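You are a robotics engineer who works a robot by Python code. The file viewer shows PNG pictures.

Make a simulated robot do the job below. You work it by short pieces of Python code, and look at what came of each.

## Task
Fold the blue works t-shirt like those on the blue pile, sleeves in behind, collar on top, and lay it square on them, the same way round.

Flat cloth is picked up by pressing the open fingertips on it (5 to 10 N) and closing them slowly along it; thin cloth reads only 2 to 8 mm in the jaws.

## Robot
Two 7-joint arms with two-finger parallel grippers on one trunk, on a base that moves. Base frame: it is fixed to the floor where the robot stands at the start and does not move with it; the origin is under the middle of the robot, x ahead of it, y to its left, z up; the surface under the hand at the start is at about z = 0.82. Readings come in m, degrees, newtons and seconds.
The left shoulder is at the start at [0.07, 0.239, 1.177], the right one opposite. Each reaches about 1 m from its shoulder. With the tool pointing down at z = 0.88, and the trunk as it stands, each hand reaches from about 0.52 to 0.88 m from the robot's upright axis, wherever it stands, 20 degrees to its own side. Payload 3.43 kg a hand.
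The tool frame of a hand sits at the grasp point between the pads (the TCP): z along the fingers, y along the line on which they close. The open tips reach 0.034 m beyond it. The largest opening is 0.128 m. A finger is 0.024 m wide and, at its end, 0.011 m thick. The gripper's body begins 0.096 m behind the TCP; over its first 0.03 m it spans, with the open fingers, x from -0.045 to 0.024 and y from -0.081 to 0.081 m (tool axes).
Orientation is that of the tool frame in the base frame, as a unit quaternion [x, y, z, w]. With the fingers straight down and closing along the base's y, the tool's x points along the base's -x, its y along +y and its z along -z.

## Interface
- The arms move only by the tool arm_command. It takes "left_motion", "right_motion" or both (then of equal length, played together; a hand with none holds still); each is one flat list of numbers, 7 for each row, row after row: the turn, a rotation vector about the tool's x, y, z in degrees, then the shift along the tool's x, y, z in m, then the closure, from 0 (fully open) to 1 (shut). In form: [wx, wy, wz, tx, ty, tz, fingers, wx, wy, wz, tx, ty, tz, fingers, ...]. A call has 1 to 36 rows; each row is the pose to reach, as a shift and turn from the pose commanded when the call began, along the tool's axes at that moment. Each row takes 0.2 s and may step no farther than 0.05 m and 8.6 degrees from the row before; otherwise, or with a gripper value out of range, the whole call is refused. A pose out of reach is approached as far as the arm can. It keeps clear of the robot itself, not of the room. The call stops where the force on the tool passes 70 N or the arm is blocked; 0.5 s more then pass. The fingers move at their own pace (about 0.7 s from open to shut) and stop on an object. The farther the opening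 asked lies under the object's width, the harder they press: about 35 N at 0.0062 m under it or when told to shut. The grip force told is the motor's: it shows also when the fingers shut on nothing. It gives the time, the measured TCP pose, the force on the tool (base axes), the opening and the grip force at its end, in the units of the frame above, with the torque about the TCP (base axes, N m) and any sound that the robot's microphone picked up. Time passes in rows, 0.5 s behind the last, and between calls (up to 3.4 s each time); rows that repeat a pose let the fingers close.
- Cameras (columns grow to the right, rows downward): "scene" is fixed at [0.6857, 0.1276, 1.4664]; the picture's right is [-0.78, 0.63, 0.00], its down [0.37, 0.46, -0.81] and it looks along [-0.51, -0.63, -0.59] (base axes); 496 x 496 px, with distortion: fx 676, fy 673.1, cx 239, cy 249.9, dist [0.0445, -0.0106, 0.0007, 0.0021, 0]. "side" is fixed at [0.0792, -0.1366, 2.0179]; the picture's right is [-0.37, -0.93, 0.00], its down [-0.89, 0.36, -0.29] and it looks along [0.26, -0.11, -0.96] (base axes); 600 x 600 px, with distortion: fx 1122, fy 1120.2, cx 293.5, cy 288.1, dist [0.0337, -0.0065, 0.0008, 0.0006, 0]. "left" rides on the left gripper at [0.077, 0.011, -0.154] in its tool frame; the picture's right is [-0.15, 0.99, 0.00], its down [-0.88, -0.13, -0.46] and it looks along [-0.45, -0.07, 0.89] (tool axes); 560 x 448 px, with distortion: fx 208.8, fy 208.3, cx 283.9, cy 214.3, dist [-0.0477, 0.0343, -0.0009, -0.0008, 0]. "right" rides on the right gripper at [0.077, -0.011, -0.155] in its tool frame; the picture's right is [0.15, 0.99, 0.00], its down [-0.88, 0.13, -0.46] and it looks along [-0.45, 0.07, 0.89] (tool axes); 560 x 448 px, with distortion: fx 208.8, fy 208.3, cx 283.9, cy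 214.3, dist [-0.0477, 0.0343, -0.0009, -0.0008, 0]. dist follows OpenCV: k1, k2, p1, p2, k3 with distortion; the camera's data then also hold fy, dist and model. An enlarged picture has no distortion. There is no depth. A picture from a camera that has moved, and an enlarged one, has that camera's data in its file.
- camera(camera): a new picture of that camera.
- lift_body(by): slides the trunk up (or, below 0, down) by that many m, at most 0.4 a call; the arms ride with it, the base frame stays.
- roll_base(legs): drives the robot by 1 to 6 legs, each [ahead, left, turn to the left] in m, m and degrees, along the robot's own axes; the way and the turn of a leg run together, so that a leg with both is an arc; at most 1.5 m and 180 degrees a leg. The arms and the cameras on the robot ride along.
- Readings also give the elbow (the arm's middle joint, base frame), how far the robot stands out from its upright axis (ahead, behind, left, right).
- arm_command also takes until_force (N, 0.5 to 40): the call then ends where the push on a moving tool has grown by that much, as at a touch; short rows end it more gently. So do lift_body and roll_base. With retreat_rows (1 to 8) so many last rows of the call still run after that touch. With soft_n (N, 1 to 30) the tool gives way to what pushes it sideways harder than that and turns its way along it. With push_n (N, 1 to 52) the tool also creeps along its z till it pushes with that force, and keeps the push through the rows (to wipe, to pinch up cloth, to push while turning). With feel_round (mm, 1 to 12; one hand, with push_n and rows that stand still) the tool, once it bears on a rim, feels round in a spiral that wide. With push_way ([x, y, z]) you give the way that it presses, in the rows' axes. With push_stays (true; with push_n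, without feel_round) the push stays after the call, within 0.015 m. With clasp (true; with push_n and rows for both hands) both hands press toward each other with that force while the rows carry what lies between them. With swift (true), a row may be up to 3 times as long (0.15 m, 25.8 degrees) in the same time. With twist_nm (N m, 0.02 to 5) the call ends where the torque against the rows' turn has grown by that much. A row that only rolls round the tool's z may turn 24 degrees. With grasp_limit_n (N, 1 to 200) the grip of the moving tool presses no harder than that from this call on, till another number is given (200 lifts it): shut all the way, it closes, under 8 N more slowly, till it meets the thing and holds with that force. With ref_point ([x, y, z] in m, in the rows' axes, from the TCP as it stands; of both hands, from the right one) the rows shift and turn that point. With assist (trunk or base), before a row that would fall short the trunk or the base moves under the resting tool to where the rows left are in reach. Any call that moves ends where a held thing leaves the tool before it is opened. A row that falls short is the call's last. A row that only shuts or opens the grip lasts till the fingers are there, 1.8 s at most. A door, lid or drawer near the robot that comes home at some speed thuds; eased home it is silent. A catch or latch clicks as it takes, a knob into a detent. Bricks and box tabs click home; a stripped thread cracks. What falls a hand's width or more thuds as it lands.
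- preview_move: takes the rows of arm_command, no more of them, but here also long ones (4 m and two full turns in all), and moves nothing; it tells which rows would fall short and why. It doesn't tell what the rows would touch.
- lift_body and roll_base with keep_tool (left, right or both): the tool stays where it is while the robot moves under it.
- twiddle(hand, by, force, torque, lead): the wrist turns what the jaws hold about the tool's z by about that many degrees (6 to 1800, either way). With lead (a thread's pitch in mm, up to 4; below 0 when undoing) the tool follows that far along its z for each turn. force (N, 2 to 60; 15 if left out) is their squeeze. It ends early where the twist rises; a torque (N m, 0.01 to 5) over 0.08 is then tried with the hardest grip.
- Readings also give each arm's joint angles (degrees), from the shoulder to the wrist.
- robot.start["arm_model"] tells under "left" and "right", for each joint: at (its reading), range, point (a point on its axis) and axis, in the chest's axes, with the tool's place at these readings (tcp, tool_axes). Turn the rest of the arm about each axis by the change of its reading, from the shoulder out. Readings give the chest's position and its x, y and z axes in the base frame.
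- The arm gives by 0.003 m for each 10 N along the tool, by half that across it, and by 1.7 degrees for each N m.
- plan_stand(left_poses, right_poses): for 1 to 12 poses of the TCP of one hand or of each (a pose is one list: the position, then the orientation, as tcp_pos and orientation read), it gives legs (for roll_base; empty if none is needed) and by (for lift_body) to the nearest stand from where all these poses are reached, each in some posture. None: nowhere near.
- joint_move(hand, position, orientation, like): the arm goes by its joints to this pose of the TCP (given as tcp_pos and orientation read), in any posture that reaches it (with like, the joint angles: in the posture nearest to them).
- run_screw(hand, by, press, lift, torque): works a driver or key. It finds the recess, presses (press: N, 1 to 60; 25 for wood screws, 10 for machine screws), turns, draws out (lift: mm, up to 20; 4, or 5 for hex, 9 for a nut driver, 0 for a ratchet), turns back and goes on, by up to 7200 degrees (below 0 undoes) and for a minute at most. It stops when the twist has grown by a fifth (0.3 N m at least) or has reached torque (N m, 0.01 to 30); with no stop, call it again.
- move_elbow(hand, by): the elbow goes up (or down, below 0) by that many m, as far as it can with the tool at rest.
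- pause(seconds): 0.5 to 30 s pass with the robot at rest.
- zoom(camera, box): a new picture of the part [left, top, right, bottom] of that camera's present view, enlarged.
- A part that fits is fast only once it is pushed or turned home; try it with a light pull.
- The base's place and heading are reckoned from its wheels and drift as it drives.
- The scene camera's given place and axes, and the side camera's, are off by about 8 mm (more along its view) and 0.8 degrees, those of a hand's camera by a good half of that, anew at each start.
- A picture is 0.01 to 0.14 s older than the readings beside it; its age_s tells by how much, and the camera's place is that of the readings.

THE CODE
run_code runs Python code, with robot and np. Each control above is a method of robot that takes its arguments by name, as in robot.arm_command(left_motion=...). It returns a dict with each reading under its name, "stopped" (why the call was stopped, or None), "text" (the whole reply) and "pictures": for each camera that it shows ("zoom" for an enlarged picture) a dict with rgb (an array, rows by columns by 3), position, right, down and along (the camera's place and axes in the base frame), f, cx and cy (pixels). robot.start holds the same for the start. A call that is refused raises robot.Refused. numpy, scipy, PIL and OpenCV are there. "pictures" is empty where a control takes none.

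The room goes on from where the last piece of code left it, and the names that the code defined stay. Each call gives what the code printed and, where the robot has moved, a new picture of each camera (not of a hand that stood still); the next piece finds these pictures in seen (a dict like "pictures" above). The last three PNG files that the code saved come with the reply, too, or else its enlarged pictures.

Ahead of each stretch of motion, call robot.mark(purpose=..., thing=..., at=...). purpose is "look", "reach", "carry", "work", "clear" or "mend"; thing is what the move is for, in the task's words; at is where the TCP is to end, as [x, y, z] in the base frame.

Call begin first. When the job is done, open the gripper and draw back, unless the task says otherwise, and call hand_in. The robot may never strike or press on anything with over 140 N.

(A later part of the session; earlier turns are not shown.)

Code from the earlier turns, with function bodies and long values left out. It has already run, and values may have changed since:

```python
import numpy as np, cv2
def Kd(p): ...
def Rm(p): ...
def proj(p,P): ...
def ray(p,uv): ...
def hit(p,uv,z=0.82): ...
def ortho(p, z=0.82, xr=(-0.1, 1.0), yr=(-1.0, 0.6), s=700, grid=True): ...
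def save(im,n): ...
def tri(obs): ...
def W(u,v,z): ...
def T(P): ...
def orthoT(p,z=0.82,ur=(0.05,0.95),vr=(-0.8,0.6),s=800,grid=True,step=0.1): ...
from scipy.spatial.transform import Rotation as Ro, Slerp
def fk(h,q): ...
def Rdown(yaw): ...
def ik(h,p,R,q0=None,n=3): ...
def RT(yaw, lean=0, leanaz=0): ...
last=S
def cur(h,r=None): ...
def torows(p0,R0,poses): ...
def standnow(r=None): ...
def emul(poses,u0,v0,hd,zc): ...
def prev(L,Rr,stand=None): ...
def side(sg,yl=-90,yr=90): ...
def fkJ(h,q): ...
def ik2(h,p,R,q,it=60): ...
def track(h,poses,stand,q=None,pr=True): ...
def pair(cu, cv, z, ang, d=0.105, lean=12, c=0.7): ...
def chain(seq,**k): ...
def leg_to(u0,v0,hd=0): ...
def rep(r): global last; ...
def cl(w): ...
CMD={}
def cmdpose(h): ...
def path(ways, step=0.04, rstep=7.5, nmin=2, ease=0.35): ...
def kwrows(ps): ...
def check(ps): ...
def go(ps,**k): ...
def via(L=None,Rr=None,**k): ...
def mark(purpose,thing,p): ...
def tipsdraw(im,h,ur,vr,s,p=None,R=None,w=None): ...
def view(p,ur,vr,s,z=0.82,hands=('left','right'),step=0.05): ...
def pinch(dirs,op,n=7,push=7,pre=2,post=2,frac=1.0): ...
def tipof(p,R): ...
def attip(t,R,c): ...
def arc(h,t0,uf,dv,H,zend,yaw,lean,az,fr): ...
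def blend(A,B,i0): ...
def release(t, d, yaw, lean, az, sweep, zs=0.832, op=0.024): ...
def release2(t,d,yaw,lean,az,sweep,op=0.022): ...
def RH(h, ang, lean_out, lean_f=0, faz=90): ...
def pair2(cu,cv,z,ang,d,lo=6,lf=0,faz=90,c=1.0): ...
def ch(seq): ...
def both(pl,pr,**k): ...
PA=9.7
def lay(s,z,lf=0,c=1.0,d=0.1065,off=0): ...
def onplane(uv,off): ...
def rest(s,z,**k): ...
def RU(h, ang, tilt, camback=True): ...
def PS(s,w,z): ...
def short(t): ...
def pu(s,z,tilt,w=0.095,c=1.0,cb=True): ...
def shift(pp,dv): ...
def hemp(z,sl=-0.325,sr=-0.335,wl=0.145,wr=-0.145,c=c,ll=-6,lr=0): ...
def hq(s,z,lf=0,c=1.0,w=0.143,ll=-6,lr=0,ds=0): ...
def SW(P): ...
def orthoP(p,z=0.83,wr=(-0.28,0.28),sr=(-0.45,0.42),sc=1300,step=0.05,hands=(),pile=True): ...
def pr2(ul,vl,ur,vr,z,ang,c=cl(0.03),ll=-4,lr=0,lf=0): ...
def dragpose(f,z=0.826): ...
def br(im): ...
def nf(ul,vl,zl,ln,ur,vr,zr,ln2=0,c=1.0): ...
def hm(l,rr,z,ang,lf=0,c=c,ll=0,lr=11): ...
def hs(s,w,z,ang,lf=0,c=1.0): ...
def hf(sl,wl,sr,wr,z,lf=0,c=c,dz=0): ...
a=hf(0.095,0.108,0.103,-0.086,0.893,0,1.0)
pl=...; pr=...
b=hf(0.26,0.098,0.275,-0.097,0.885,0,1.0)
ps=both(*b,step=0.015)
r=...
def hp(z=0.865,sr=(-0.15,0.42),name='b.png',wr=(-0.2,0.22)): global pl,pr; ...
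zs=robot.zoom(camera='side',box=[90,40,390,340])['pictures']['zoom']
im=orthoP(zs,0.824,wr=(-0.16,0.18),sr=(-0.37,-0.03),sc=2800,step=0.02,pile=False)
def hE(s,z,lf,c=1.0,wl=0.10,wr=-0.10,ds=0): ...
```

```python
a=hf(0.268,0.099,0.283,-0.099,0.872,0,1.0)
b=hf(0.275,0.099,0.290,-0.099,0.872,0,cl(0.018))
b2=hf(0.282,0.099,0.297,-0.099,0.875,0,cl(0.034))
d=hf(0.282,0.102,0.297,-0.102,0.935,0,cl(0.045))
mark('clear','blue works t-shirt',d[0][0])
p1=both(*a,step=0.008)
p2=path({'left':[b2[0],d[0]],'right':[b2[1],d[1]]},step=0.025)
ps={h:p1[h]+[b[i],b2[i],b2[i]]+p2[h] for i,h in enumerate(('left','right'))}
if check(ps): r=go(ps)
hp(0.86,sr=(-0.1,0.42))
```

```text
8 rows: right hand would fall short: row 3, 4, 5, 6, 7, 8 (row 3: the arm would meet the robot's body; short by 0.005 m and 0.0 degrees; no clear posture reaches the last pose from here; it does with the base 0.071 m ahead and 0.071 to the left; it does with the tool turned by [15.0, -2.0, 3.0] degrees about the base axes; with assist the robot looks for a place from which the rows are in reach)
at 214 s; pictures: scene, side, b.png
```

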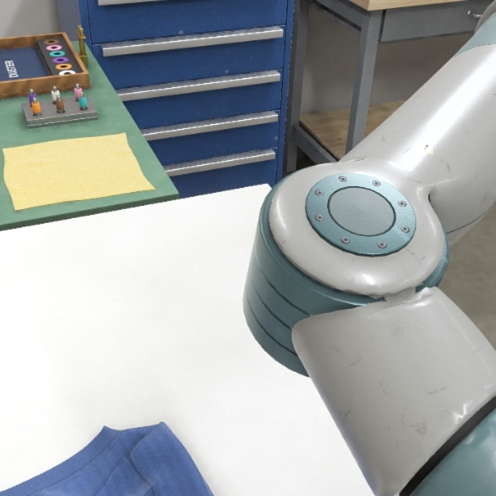

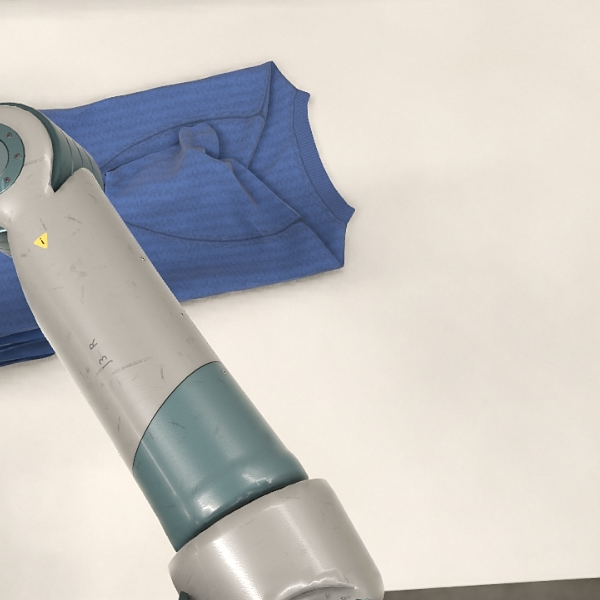

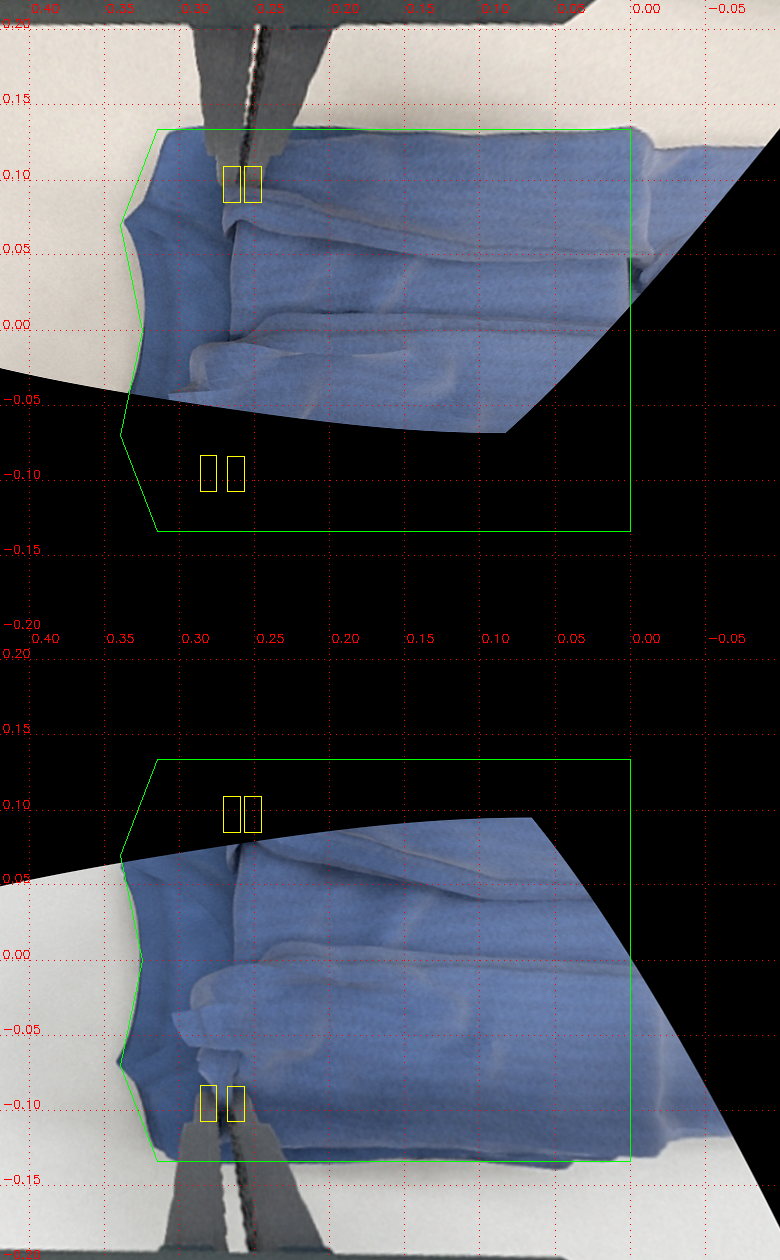

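```python
a=hf(0.268,0.099,0.283,-0.099,0.872,-4,1.0)
b=hf(0.275,0.099,0.290,-0.099,0.873,-6,cl(0.018))
b2=hf(0.282,0.099,0.297,-0.099,0.877,-8,cl(0.034))
d=hf(0.278,0.102,0.290,-0.102,0.935,-12,cl(0.045))
mark('clear','blue works t-shirt',d[0][0])
p1=both(*a,step=0.008)
p2=path({'left':[b2[0],d[0]],'right':[b2[1],d[1]]},step=0.025)
ps={h:p1[h]+[b[i],b2[i],b2[i]]+p2[h] for i,h in enumerate(('left','right'))}
if check(ps): r=go(ps)
hp(0.86,sr=(-0.1,0.42))
```

```text
8 rows: every row is in reach
stopped None | clock 216.6
left [0.619 0.417 0.966] F [-0.7  0.4  0.5] w 0.0452 0.1 [88.2, 43.5, -100.9, 96.5, -98.5, 88.7, -116.6]
right [0.41  0.395 0.968] F [-0.3 -0.2 -0.1] w 0.0452 0.1 [85.0, -17.3, -100.0, 94.2, -109.5, 73.1, 107.1]
base [-0.002  0.095] 0.5000000000000036 chest z 1.2877 [0.68, 0.3, 0.59, 0.31]
at 217 s; pictures: scene, right, left, side, b.png
```

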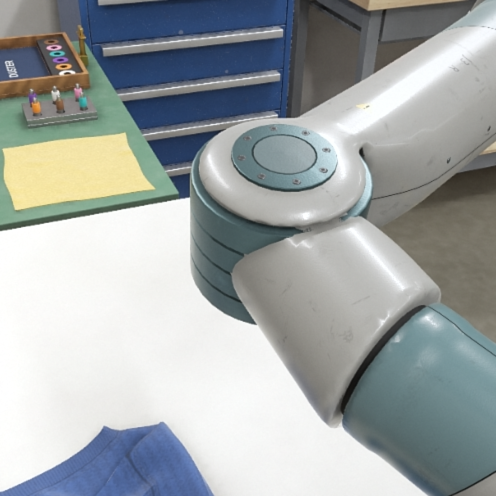

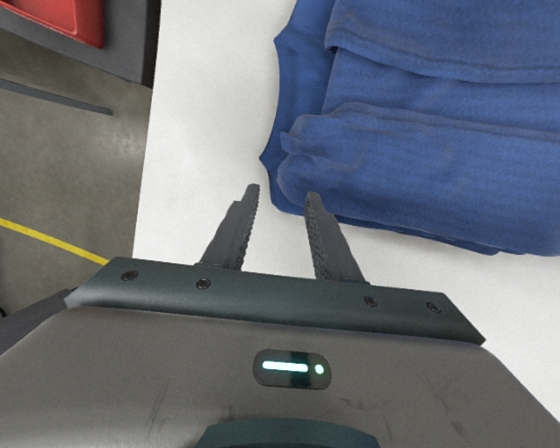

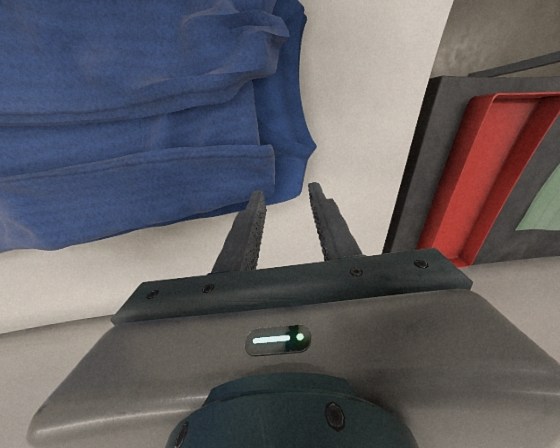

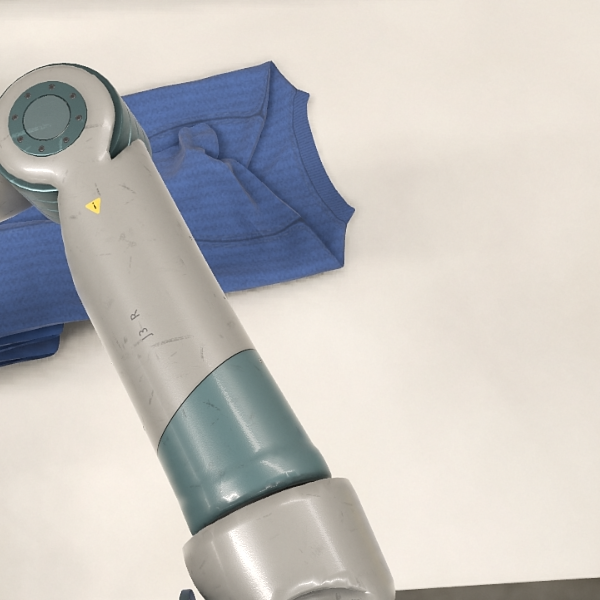

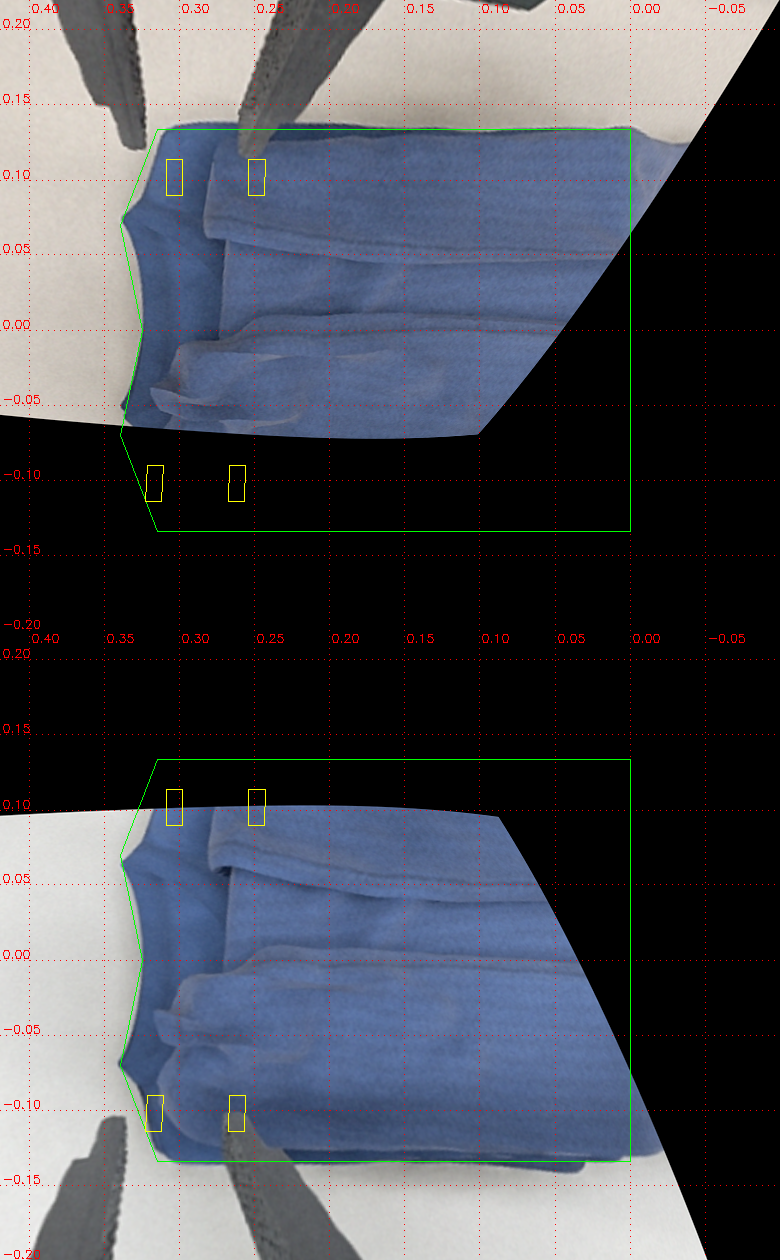

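```python
zl=robot.zoom(camera='left',box=[130,0,330,130])['pictures']['zoom']
zr=robot.zoom(camera='right',box=[250,60,450,240])['pictures']['zoom']
save(np.vstack([br(zl['rgb']),br(zr['rgb'])]),'a.png')
def PU(s,z,tilt,w=0.095,c=1.0,ds=0.0,dw=0.0):
    return [attip(PS(s+ds,w+dw,z),RU('left',PA,tilt),c),attip(PS(s-ds,-w+dw,z),RU('right',PA,tilt,False),c)]
def okp(seq,stand):
    L,R_=ch(seq);t=prev(L,R_,stand=stand)['text']
    return 'ok' if t.startswith('every') else '|'.join(x[:5]+x[x.find('(row'):][:75] for x in t.split('\n'))
for u0 in (0,-0.06):
  for v0 in (-0.36,-0.3):
    for tilt in (-45,-52):
        print(u0,v0,tilt,okp([PU(-0.24,0.97,-25,0.11),PU(-0.28,0.88,tilt,0.11),PU(-0.28,0.825,tilt,0.11),PU(-0.28,0.825,tilt,0.085)],(u0,v0,0,1.287)))
for u0 in (0,-0.06,-0.12):
  for v0 in (0.3,0.36):
    for tilt in (45,52):
        print(u0,v0,tilt,okp([PU(0.1,0.97,0,0.11),PU(0.2,0.97,tilt,0.085),PU(0.28,0.88,tilt,0.085),PU(0.32,0.92,tilt,0.11)],(u0,v0,0,1.287)))
```

```text
0 -0.36 -45 ok
0 -0.36 -52 left (row 3: the arm is stretched; short by 0.016 m and 0.0 degrees; another pos
0 -0.3 -45 left (row 3: the arm is stretched; short by 0.016 m and 0.0 degrees; another pos
0 -0.3 -52 left (row 2: the arm is stretched; short by 0.006 m and 1.0 degrees; the last po
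-0.06 -0.36 -45 left (row 2: the arm is stretched; short by 0.035 m and 6.0 degrees; the last po
-0.06 -0.36 -52 left (row 2: the arm would meet the other arm; short by 0.051 m and 13.0 degrees
-0.06 -0.3 -45 left (row 2: the arm is stretched; short by 0.055 m and 10.0 degrees; the last p
-0.06 -0.3 -52 left (row 2: the arm would meet the other arm; short by 0.068 m and 18.0 degrees
0 0.3 45 right(row 3: joint 2, 6 at its end (1 is at the shoulder); short by 0.009 m and 
0 0.3 52 right(row 3: joint 2, 6 at its end (1 is at the shoulder); short by 0.066 m and 
0 0.36 45 ok
0 0.36 52 right(row 4: joint 2, 6 at its end (1 is at the shoulder); short by 0.039 m and 
-0.06 0.3 45 right(row 4: joint 2, 6 at its end (1 is at the shoulder); short by 0.063 m and 
-0.06 0.3 52 right(row 3: joint 2, 6 at its end (1 is at the shoulder); short by 0.06 m and 0
-0.06 0.36 45 ok
-0.06 0.36 52 right(row 4: joint 2, 6 at its end (1 is at the shoulder); short by 0.028 m and 
-0.12 0.3 45 right(row 3: joint 2, 6 at its end (1 is at the shoulder); short by 0.012 m and 
-0.12 0.3 52 right(row 3: joint 2, 6 at its end (1 is at the shoulder); short by 0.065 m and 
-0.12 0.36 45 left (row 1: the arm is stretched; short by 0.032 m and 6.0 degrees; another pos
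-0.12 0.36 52 left (row 1: the arm is stretched; short by 0.032 m and 6.0 degrees; another pos|right(row 4: joint 2, 6 at its end (1 is at the shoulder); short by 0.029 m and
at 217 s; pictures: scene, side, a.png
```

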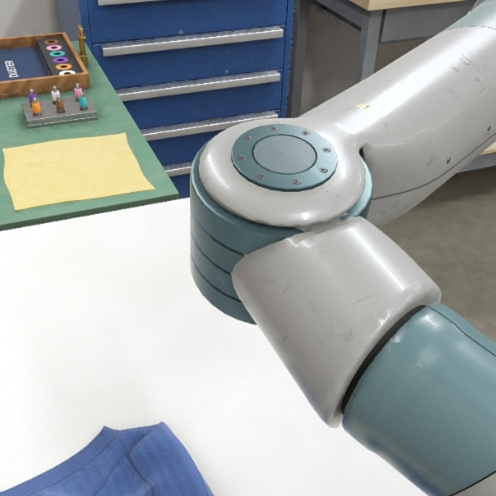

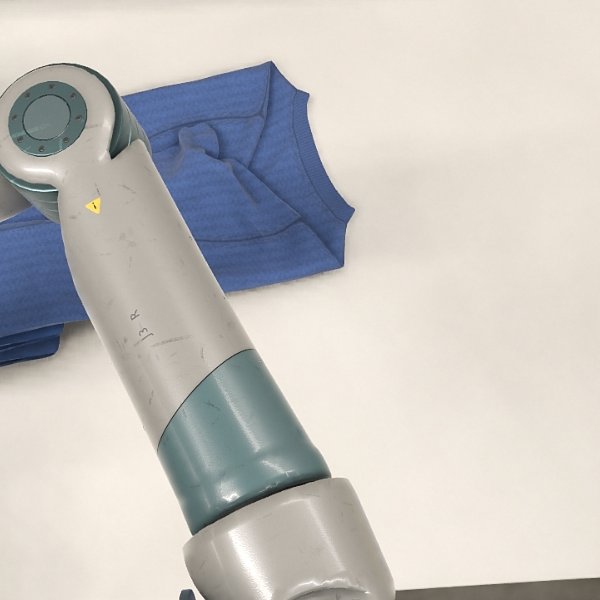

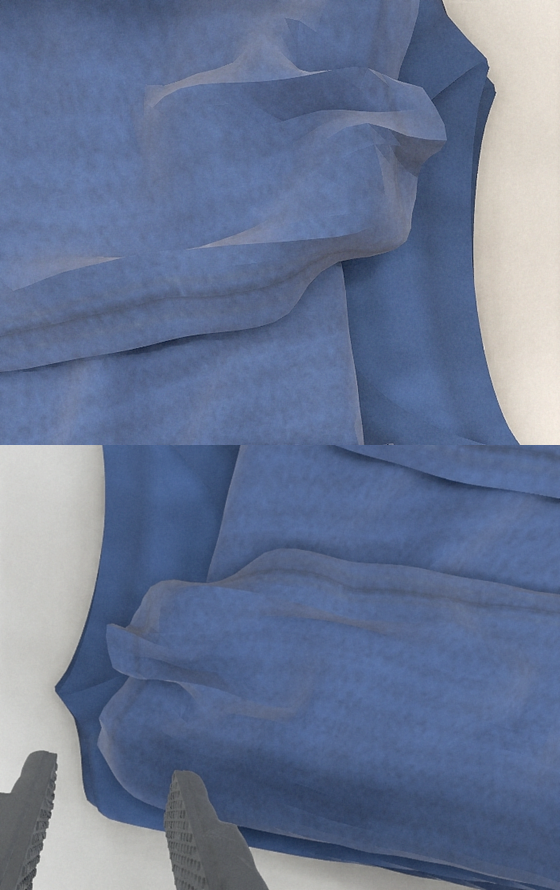

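```python
print('start')
for hd in (-20,-10,0,10):
  for v0 in (-0.33,-0.27,-0.2,-0.12):
    res=[]
    for tilt in (-45,-55):
        res.append(okp([PU(-0.24,0.97,-25,0.11),PU(-0.28,0.88,tilt,0.11),PU(-0.28,0.825,tilt,0.11),PU(-0.28,0.825,tilt,0.085)],(0,v0,hd,1.287))[:48])
    print(hd,v0,res)
print('end')
for hd in (-10,0,10,20,30):
  for v0 in (0.1,0.2,0.27,0.33):
    res=[]
    for tilt in (45,55):
        res.append(okp([PU(0.1,0.97,0,0.11),PU(0.2,0.97,tilt,0.085),PU(0.28,0.88,tilt,0.085),PU(0.32,0.92,tilt,0.11)],(0,v0,hd,1.287))[:48])
    print(hd,v0,res)
```

```text
start
-20 -0.33 ['ok', 'ok']
-20 -0.27 ['ok', 'ok']
-20 -0.2 ['ok', 'ok']
-20 -0.12 ['ok', 'left (row 2: the arm is stretched; short by 0.01']
-10 -0.33 ['ok', 'ok']
-10 -0.27 ['ok', 'left (row 3: the arm is stretched; short by 0.00']
-10 -0.2 ['left (row 3: the arm is stretched; short by 0.00', 'left (row 2: the arm is stretched; short by 0.01']
-10 -0.12 ['left (row 2: the arm is stretched; short by 0.02', 'left (row 2: the arm is stretched; short by 0.04']
0 -0.33 ['ok', 'left (row 2: the arm is stretched; short by 0.00']
0 -0.27 ['left (row 3: the arm is stretched; short by 0.04', 'left (row 2: the arm is stretched; short by 0.02']
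0 -0.2 ['left (row 2: the arm is stretched; short by 0.03', 'left (row 2: the arm is stretched; short by 0.04']
0 -0.12 ['left (row 2: joint 2 at its end (1 is at the sho', 'left (row 2: joint 2 at its end (1 is at the sho']
10 -0.33 ['left (row 2: the arm is stretched; short by 0.02', 'left (row 2: the arm is stretched; short by 0.04']
10 -0.27 ['left (row 2: joint 2 at its end (1 is at the sho', 'left (row 2: joint 2 at its end (1 is at the sho']
10 -0.2 ['left (row 2: joint 2 at its end (1 is at the sho', 'left (row 2: joint 2 at its end (1 is at the sho']
10 -0.12 ['left (row 1: joint 2 at its end (1 is at the sho', 'left (row 1: joint 2 at its end (1 is at the sho']
end
-10 0.1 ['right(row 2: joint 2 at its end (1 is at the sho', 'right(row 2: joint 2 at its end (1 is at the sho']
-10 0.2 ['right(row 2: joint 2, 6 at its end (1 is at the ', 'right(row 2: joint 2, 6 at its end (1 is at the ']
-10 0.27 ['right(row 2: joint 2, 6 at its end (1 is at the ', 'right(row 2: joint 2, 6 at its end (1 is at the ']
-10 0.33 ['right(row 3: joint 2, 6 at its end (1 is at the ', 'right(row 2: joint 2, 6 at its end (1 is at the ']
0 0.1 ['right(row 2: joint 2, 6 at its end (1 is at the ', 'right(row 2: joint 2, 6 at its end (1 is at the ']
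0 0.2 ['right(row 2: joint 2, 6 at its end (1 is at the ', 'right(row 2: joint 2, 6 at its end (1 is at the ']
0 0.27 ['right(row 3: joint 2, 6 at its end (1 is at the ', 'right(row 2: joint 2, 6 at its end (1 is at the ']
0 0.33 ['right(row 4: joint 2, 6 at its end (1 is at the ', 'right(row 3: joint 2, 6 at its end (1 is at the ']
10 0.1 ['right(row 2: joint 2, 6 at its end (1 is at the ', 'right(row 2: joint 2, 6 at its end (1 is at the ']
10 0.2 ['right(row 3: joint 2, 6 at its end (1 is at the ', 'right(row 3: joint 2, 6 at its end (1 is at the ']
10 0.27 ['ok', 'right(row 3: joint 2, 6 at its end (1 is at the ']
10 0.33 ['ok', 'ok']
20 0.1 ['right(row 3: joint 2, 6 at its end (1 is at the ', 'right(row 2: joint 2, 6 at its end (1 is at the ']
20 0.2 ['ok', 'right(row 3: joint 2, 6 at its end (1 is at the ']
20 0.27 ['ok', 'ok']
20 0.33 ['left (row 1: joint 2 at its end (1 is at the sho', 'left (row 1: joint 2 at its end (1 is at the sho']
30 0.1 ['right(row 4: joint 2, 6 at its end (1 is at the ', 'left (row 3: the arm would meet the other arm; s']
30 0.2 ['left (row 1: joint 2 at its end (1 is at the sho', 'left (row 1: joint 2 at its end (1 is at the sho']
30 0.27 ['left (row 1: joint 2 at its end (1 is at the sho', 'left (row 1: joint 2 at its end (1 is at the sho']
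30 0.33 ['left (row 1: joint 2 at its end (1 is at the sho', 'left (row 1: joint 2 at its end (1 is at the sho']
at 217 s; pictures: scene, side
```

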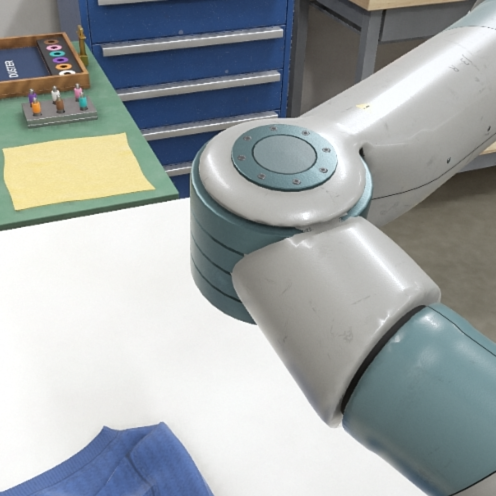

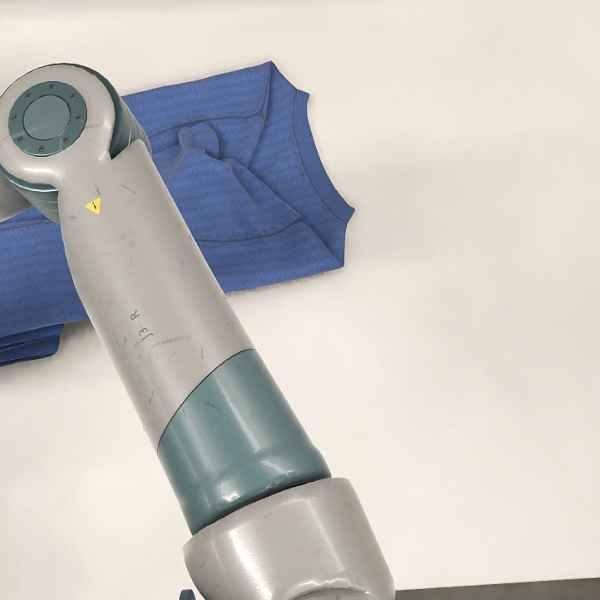

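```python
def ok1(s,z,tilt,stand,w=0.088):
    return okp([PU(s,z+0.03,tilt*0.5,0.11),PU(s,z,tilt,w)],stand)
for stand in [(0,-0.27,-12),(0,-0.2,-18),(0,0,0),(0,0.2,18),(0,0.27,12)]:
    print(stand)
    for tilt in (-30,0,25,45):
        row=''
        for s in (-0.25,-0.15,-0.075,0,0.075,0.15,0.25):
            t=ok1(s,0.99,tilt,(*stand,1.287))
            t2=[x for x in t.split('|')]
            row+=' %6.3f:%-3s'%(s,'ok' if t=='ok' else ''.join(x[0] for x in t2))
        print('   ',tilt,row)
```

```text
(0, -0.27, -12)
    -30  -0.250:ok  -0.150:ok  -0.075:r    0.000:r    0.075:r    0.150:r    0.250:r  
    0  -0.250:ok  -0.150:r   -0.075:r    0.000:r    0.075:r    0.150:r    0.250:r  
    25  -0.250:r   -0.150:r   -0.075:r    0.000:r    0.075:r    0.150:r    0.250:r  
    45  -0.250:r   -0.150:r   -0.075:r    0.000:r    0.075:r    0.150:r    0.250:lr 
(0, -0.2, -18)
    -30  -0.250:ok  -0.150:ok  -0.075:r    0.000:r    0.075:r    0.150:r    0.250:r  
    0  -0.250:ok  -0.150:r   -0.075:r    0.000:r    0.075:r    0.150:r    0.250:r  
    25  -0.250:r   -0.150:r   -0.075:r    0.000:r    0.075:r    0.150:r    0.250:r  
    45  -0.250:r   -0.150:r   -0.075:r    0.000:r    0.075:r    0.150:r    0.250:r  
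(0, 0, 0)
    -30  -0.250:l   -0.150:ok  -0.075:ok   0.000:ok   0.075:ok   0.150:ok   0.250:ok 
    0  -0.250:ok  -0.150:ok  -0.075:ok   0.000:ok   0.075:ok   0.150:ok   0.250:r  
    25  -0.250:ok  -0.150:ok  -0.075:ok   0.000:ok   0.075:ok   0.150:r    0.250:r  
    45  -0.250:ok  -0.150:ok  -0.075:ok   0.000:r    0.075:r    0.150:r    0.250:r  
(0, 0.2, 18)
    -30  -0.250:lr  -0.150:lr  -0.075:l    0.000:l    0.075:l    0.150:ok   0.250:ok 
    0  -0.250:l   -0.150:l   -0.075:l    0.000:l    0.075:ok   0.150:ok   0.250:ok 
    25  -0.250:l   -0.150:l   -0.075:l    0.000:ok   0.075:ok   0.150:ok   0.250:ok 
    45  -0.250:l   -0.150:l   -0.075:ok   0.000:ok   0.075:ok   0.150:ok   0.250:ok 
(0, 0.27, 12)
    -30  -0.250:l   -0.150:l   -0.075:l    0.000:l    0.075:l    0.150:ok   0.250:ok 
    0  -0.250:l   -0.150:l   -0.075:l    0.000:l    0.075:ok   0.150:ok   0.250:ok 
    25  -0.250:l   -0.150:l   -0.075:l    0.000:ok   0.075:ok   0.150:ok   0.250:ok 
    45  -0.250:l   -0.150:l   -0.075:ok   0.000:ok   0.075:ok   0.150:ok   0.250:ok
at 217 s; pictures: scene, side
```

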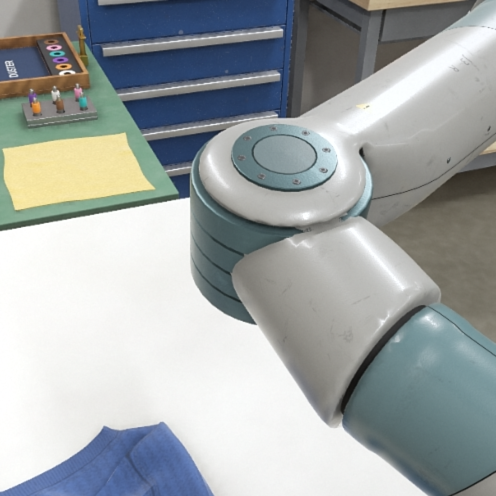

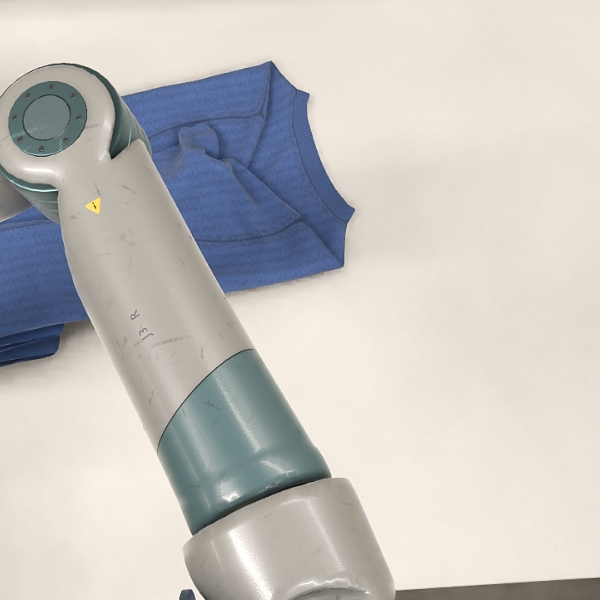

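```python
S1=(-0.018,-0.23,-18);S2=(-0.012,0.01,0);S3=(-0.012,0.23,18)
def okq(seq,stand): return okp(seq,(*stand,1.287))
print(okq([PU(-0.24,0.95,-25,0.115),PU(-0.28,0.86,-47,0.11),PU(-0.28,0.825,-47,0.11),PU(-0.28,0.825,-47,0.085),PU(-0.24,0.88,-40,0.088),PU(-0.17,0.94,-25,0.088)],S1))
print(okq([PU(-0.17,0.97,-25,0.11),PU(-0.17,0.94,-25,0.088)],(-0.015,-0.11,-9)))
print(okq([PU(-0.17,0.97,-25,0.11),PU(-0.17,0.94,-25,0.088),PU(-0.07,1.0,0,0.088),PU(0.03,1.02,25,0.088)],S2))
print(okq([PU(0.03,1.05,20,0.11),PU(0.03,1.02,25,0.088)],(-0.012,0.12,9)))
print(okq([PU(0.03,1.05,20,0.11),PU(0.03,1.02,25,0.088),PU(0.13,1.0,45,0.088),PU(0.22,0.94,48,0.088),PU(0.28,0.885,48,0.088),PU(0.32,0.91,48,0.11)],S3))
print(leg_to(*S1))
```

```text
ok
ok
ok
ok
ok
[0.03391266216903989, -0.3255308528384097, -18.500000000000004]
at 217 s; pictures: scene, side
```

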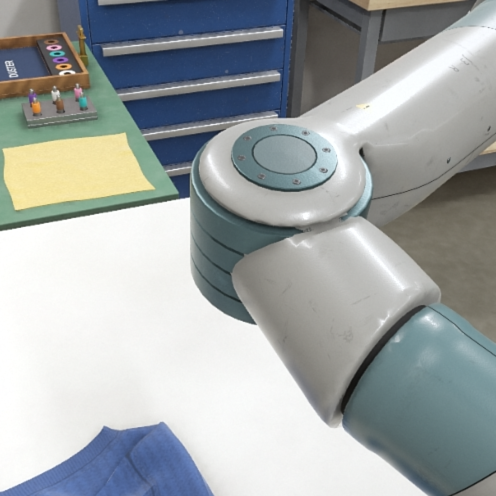

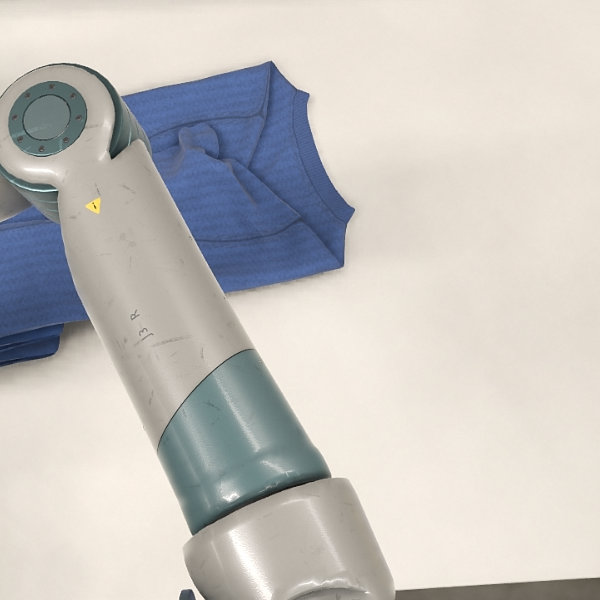

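```python
mark('reach','blue works t-shirt',PU(-0.27,0.825,-45,0.11)[0][0])
rep(robot.roll_base(legs=[leg_to(*S1)]));CMD.clear()
for h in ('left','right'): print(h,SW(tipof(*cur(h))))
hp(0.824,sr=(-0.42,0.1))
```

```text
stopped None | clock 219.6
left [ 0.673 -0.133  0.966] F [-0.5  1.1  1.1] w 0.0452 0.0 [88.2, 43.5, -100.8, 96.6, -98.5, 88.7, -116.5]
right [ 0.468 -0.084  0.968] F [0.2 0.1 0.3] w 0.0452 0.1 [85.0, -17.3, -100.0, 94.2, -109.5, 73.1, 107.2]
base [-0.018 -0.233] -18.899999999999995 chest z 1.2877 [0.68, 0.3, 0.59, 0.31]
left [-0.275  0.064  0.933]
right [-0.195 -0.124  0.935]
at 220 s; pictures: scene, right, left, side, b.png
```

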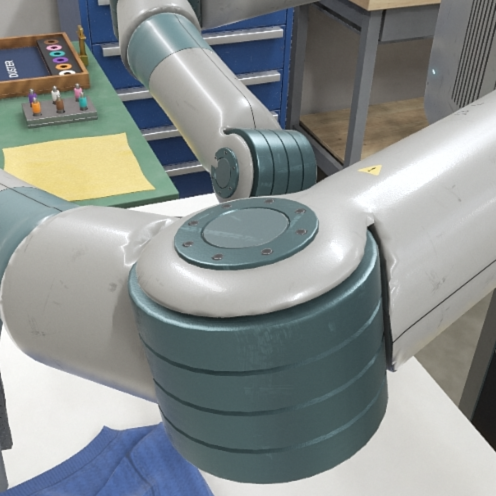

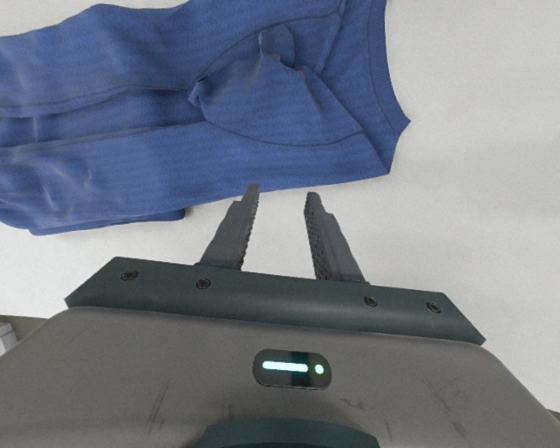

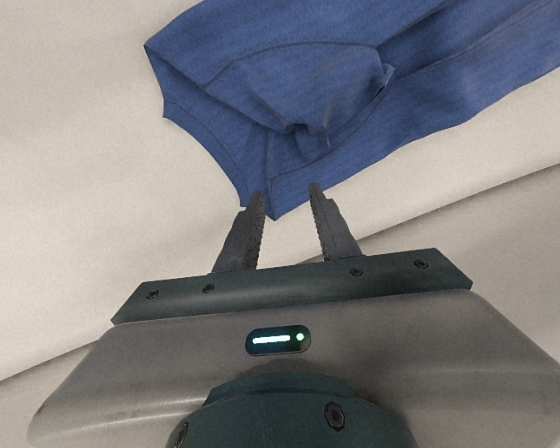

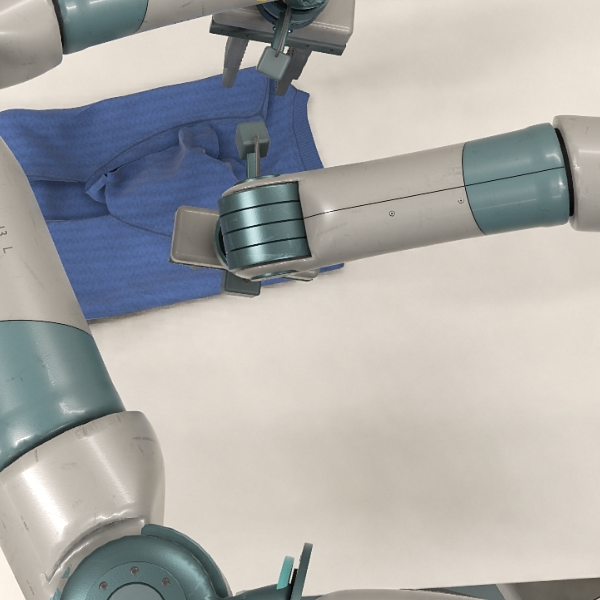

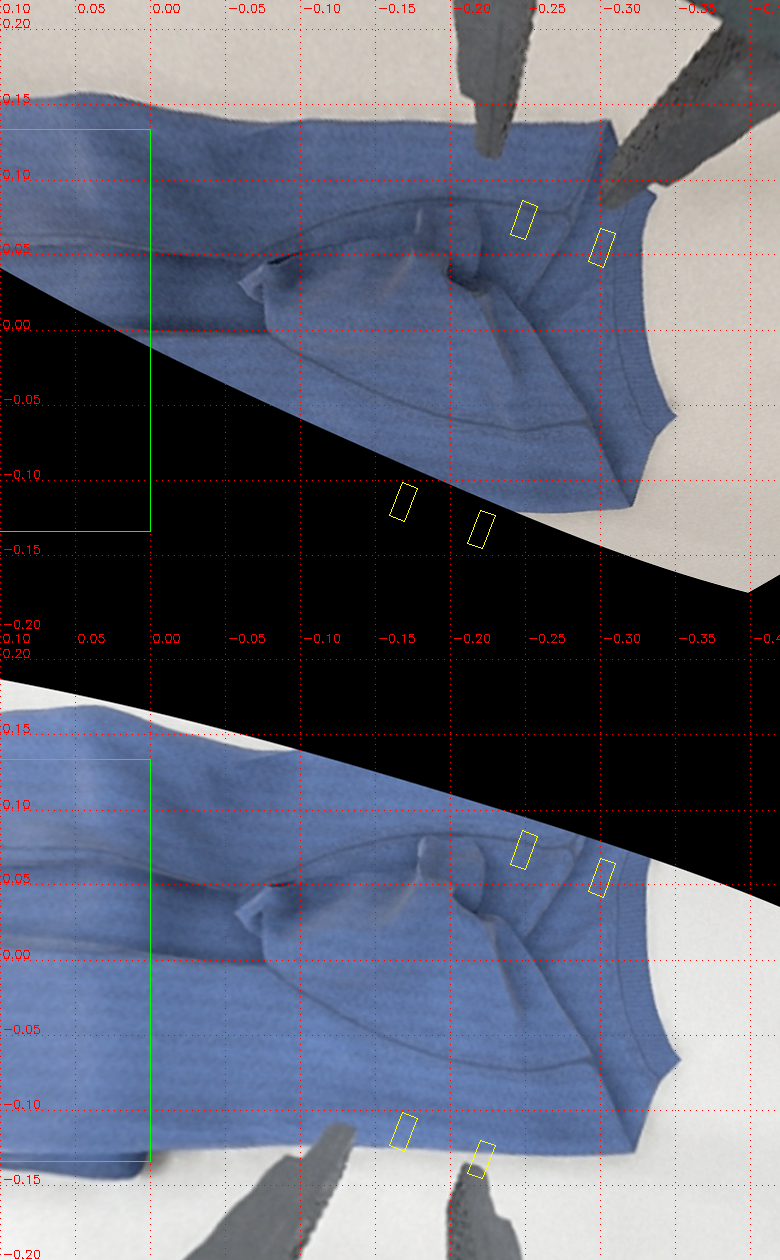

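```python
c45=cl(0.045)
def PQ(sl,wl,sr,wr,z,tilt,c=1.0,zr=None):
    return [attip(PS(sl,wl,z),RU('left',PA,tilt),c),attip(PS(sr,wr,z if zr is None else zr),RU('right',PA,tilt,False),c)]
e=PQ(-0.272,0.1085,-0.285,-0.0975,0.858,-45,c45)
def midp(h,e,tip,f=0.55):
    p,R,c=cmdpose(h);Rm=Slerp([0,1],Ro.from_matrix([R,e[1]]))([f]).as_matrix()[0]
    return attip(tip,Rm,e[2])
ml=midp('left',e[0],PS(-0.275,0.108,0.91));mr=midp('right',e[1],PS(-0.255,-0.118,0.91))
ps=via([ml,e[0]],[mr,e[1]])
mark('reach','blue works t-shirt',e[0][0])
if check(ps):
    r=go(ps)
    for h in ('left','right'): print(h,SW(tipof(*cur(h))),T(r[h+'_elbow']) if h+'_elbow' in r else '')
    print(list(r.keys()))
```

```text
18 rows: every row is in reach
stopped None | clock 224.1
left [ 0.721 -0.14   0.882] F [0.3 2.2 3.3] w 0.0452 0.1 [77.8, 16.9, -108.6, 52.4, -104.3, 106.5, -23.6]
right [ 0.52  -0.188  0.882] F [-2.4  0.6  1.5] w 0.0452 0.0 [70.6, 4.9, -99.4, 79.5, -68.4, 45.9, -60.6]
base [-0.018 -0.232] -18.899999999999995 chest z 1.2894 [0.81, 0.3, 0.42, 0.31]
left [-0.272  0.109  0.858] [ 0.542 -0.069  1.191]
right [-0.286 -0.098  0.858] [ 0.35  -0.615  1.142]
['stopped', 'text', 'clock', 'left_tcp_pos', 'left_orientation', 'left_wrist_force', 'left_ft_torque', 'left_gripper_width', 'left_gripper_force', 'left_joint angles', 'left_elbow', 'right_tcp_pos', 'right_orientation', 'right_wrist_force', 'right_ft_torque', 'right_gripper_width', 'right_gripper_force', 'right_joint angles', 'right_elbow', "left joints allow a turn about the tool's z of", "right joints allow a turn about the tool's z of", 'trunk travel left (down, up)', 'robot x, y, heading', 'stands out', 'chest position', 'chest axes', 'pictures']
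at 224 s; pictures: scene, right, left, side
```

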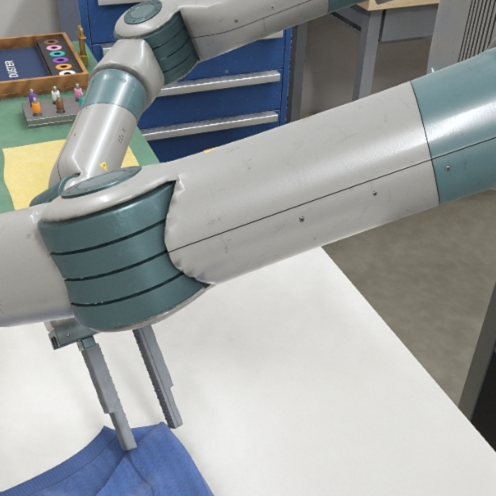

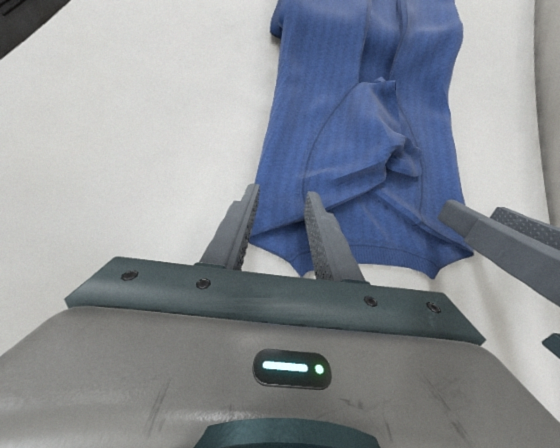

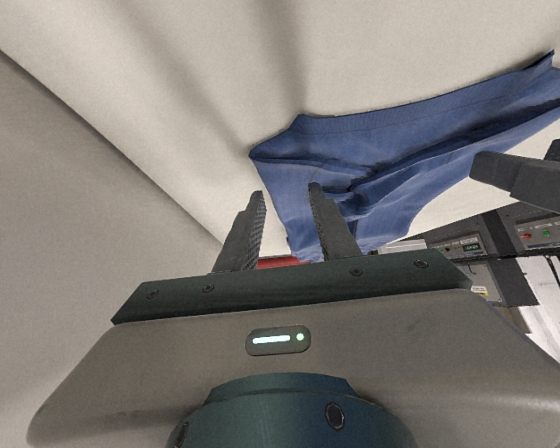

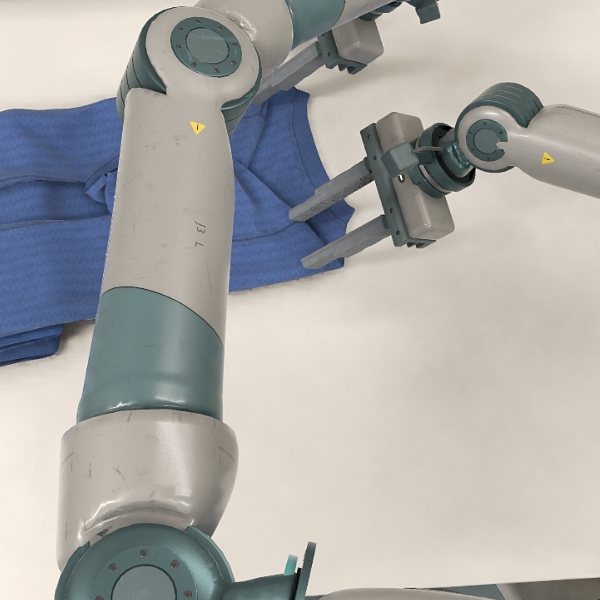

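```python
def marks(im,wr,sr,sc,hands=('left','right'),a0=None):
    px=lambda q:[(sr[1]-q[0])*sc,(wr[1]-q[1])*sc]
    for h in hands:
        pp,R=cur(h);w=last[h+'_gripper_width']
        a=0.012 if R[2,0]<0 else -0.012
        for sg in (1,-1):
            c=[SW(pp+R@np.array([a,sg*(w/2+b),0.034])) for b in (0,0.011)]
            cv2.polylines(im,[np.array([px(q) for q in c]).round().astype(np.int32)],True,(0,255,0),2)
    return im
pl=robot.camera(camera='left')['pictures']['left'];pr=robot.camera(camera='right')['pictures']['right']
wr=(-0.17,0.18);sr=(-0.38,-0.18);sc=2600
ims=[marks(orthoP(p,0.826,wr=wr,sr=sr,sc=sc,step=0.02,pile=False),wr,sr,sc) for p in (pl,pr)]
save(np.hstack(ims),'a.png')
zl=robot.zoom(camera='left',box=[220,100,380,228])['pictures']['zoom']
zr=robot.zoom(camera='right',box=[210,160,370,288])['pictures']['zoom']
save(np.hstack([br(zl['rgb']),br(zr['rgb'])]),'b.png')
```

```text
at 224 s; pictures: a.png, b.png
```

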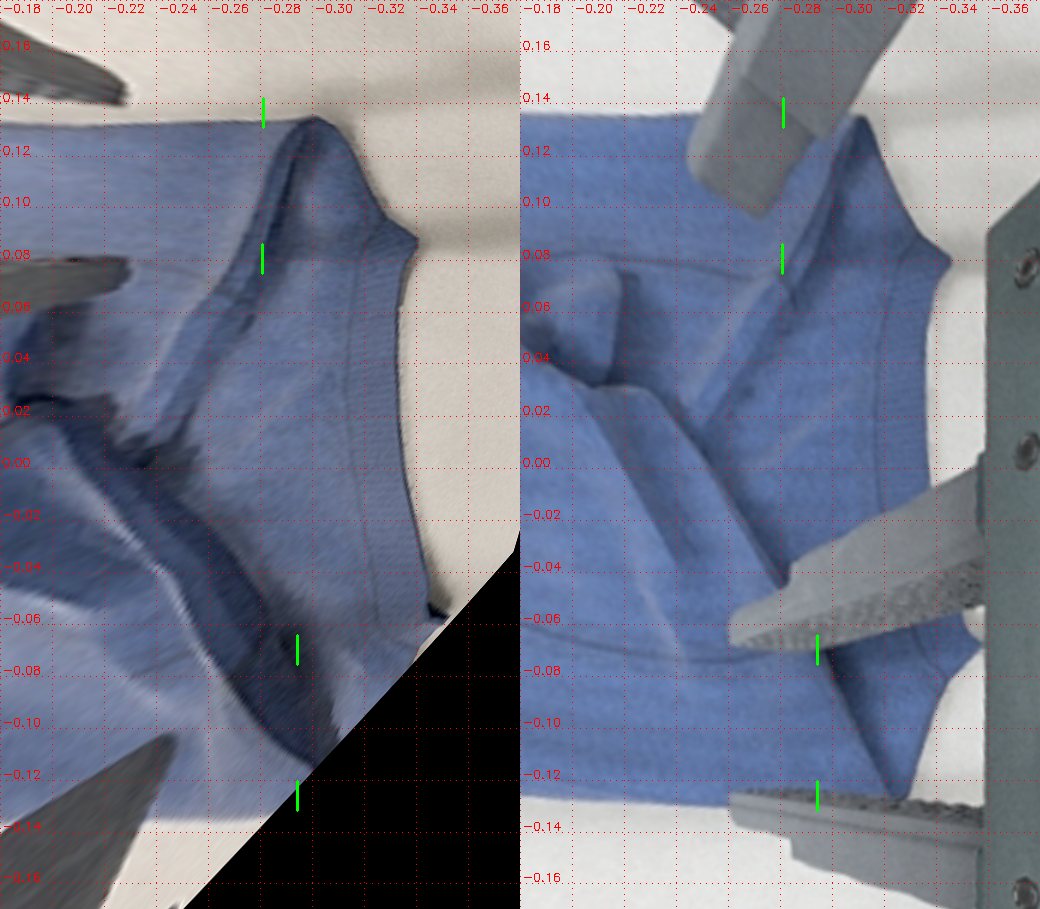

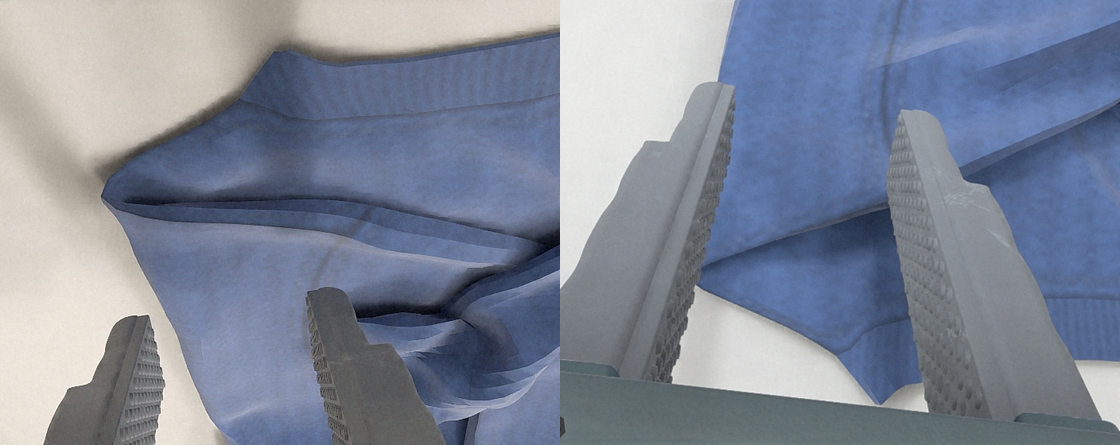

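```python
for d in (0,0.003,0.006):
    print(d,okp([PQ(-0.267,0.1035,-0.282,-0.0975,0.833,-45,c45),PQ(-0.267,0.0825+d,-0.282,-0.0765-d,0.833,-45,1.0),PQ(-0.23,0.0825+d,-0.245,-0.0765-d,0.885,-40,1.0),PQ(-0.16,0.0825+d,-0.175,-0.0765-d,0.94,-25,1.0)],None))
```

```text
0 ok
0.003 ok
0.006 ok
at 224 s; pictures: scene, side
```

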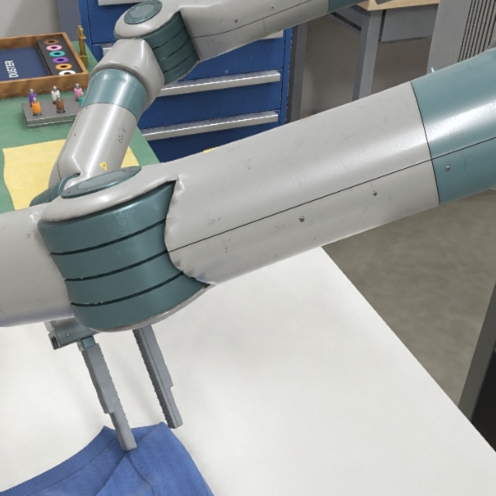

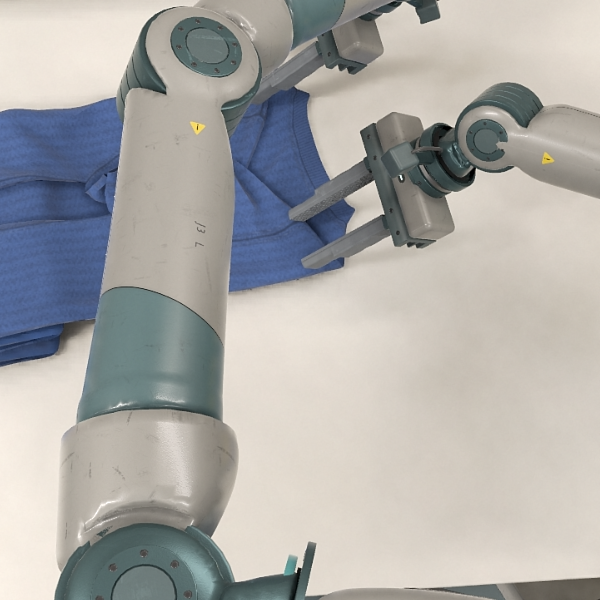

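```python
a=PQ(-0.267,0.1035,-0.282,-0.0975,0.850,-45,c45)
b=PQ(-0.267,0.1035,-0.282,-0.0975,0.824,-45,c45)
mark('reach','blue works t-shirt',b[0][0])
ps=via([a[0],b[0]],[a[1],b[1]],step=0.004,ease=0)
r=go(ps,until_force=3.5)
for h in ('left','right'): print(h,SW(tipof(*cur(h))))
zl=robot.zoom(camera='left',box=[200,120,380,264])['pictures']['zoom']
zr=robot.zoom(camera='right',box=[200,130,380,274])['pictures']['zoom']
save(np.hstack([br(zl['rgb']),br(zr['rgb'])]),'b.png')
```

```text
stopped stopped in row 10 (left hand): the force on the tool changed by as much as was asked; the commanded pose now lies on the row's line, as far along as the tool got | clock 226.7
left [ 0.716 -0.135  0.857] F [0.1 2.2 5.1] w 0.0452 0.3 [75.7, 16.4, -109.1, 50.8, -104.9, 104.6, -23.6]
right [ 0.52  -0.184  0.857] F [-2.1  0.1  3.7] w 0.0452 0.0 [68.0, 3.9, -99.4, 76.3, -68.6, 45.9, -63.3]
base [-0.018 -0.232] -18.899999999999995 chest z 1.2893 [0.81, 0.3, 0.42, 0.31]
left [-0.267  0.104  0.833]
right [-0.283 -0.097  0.833]
at 227 s; pictures: scene, right, left, side, b.png
```

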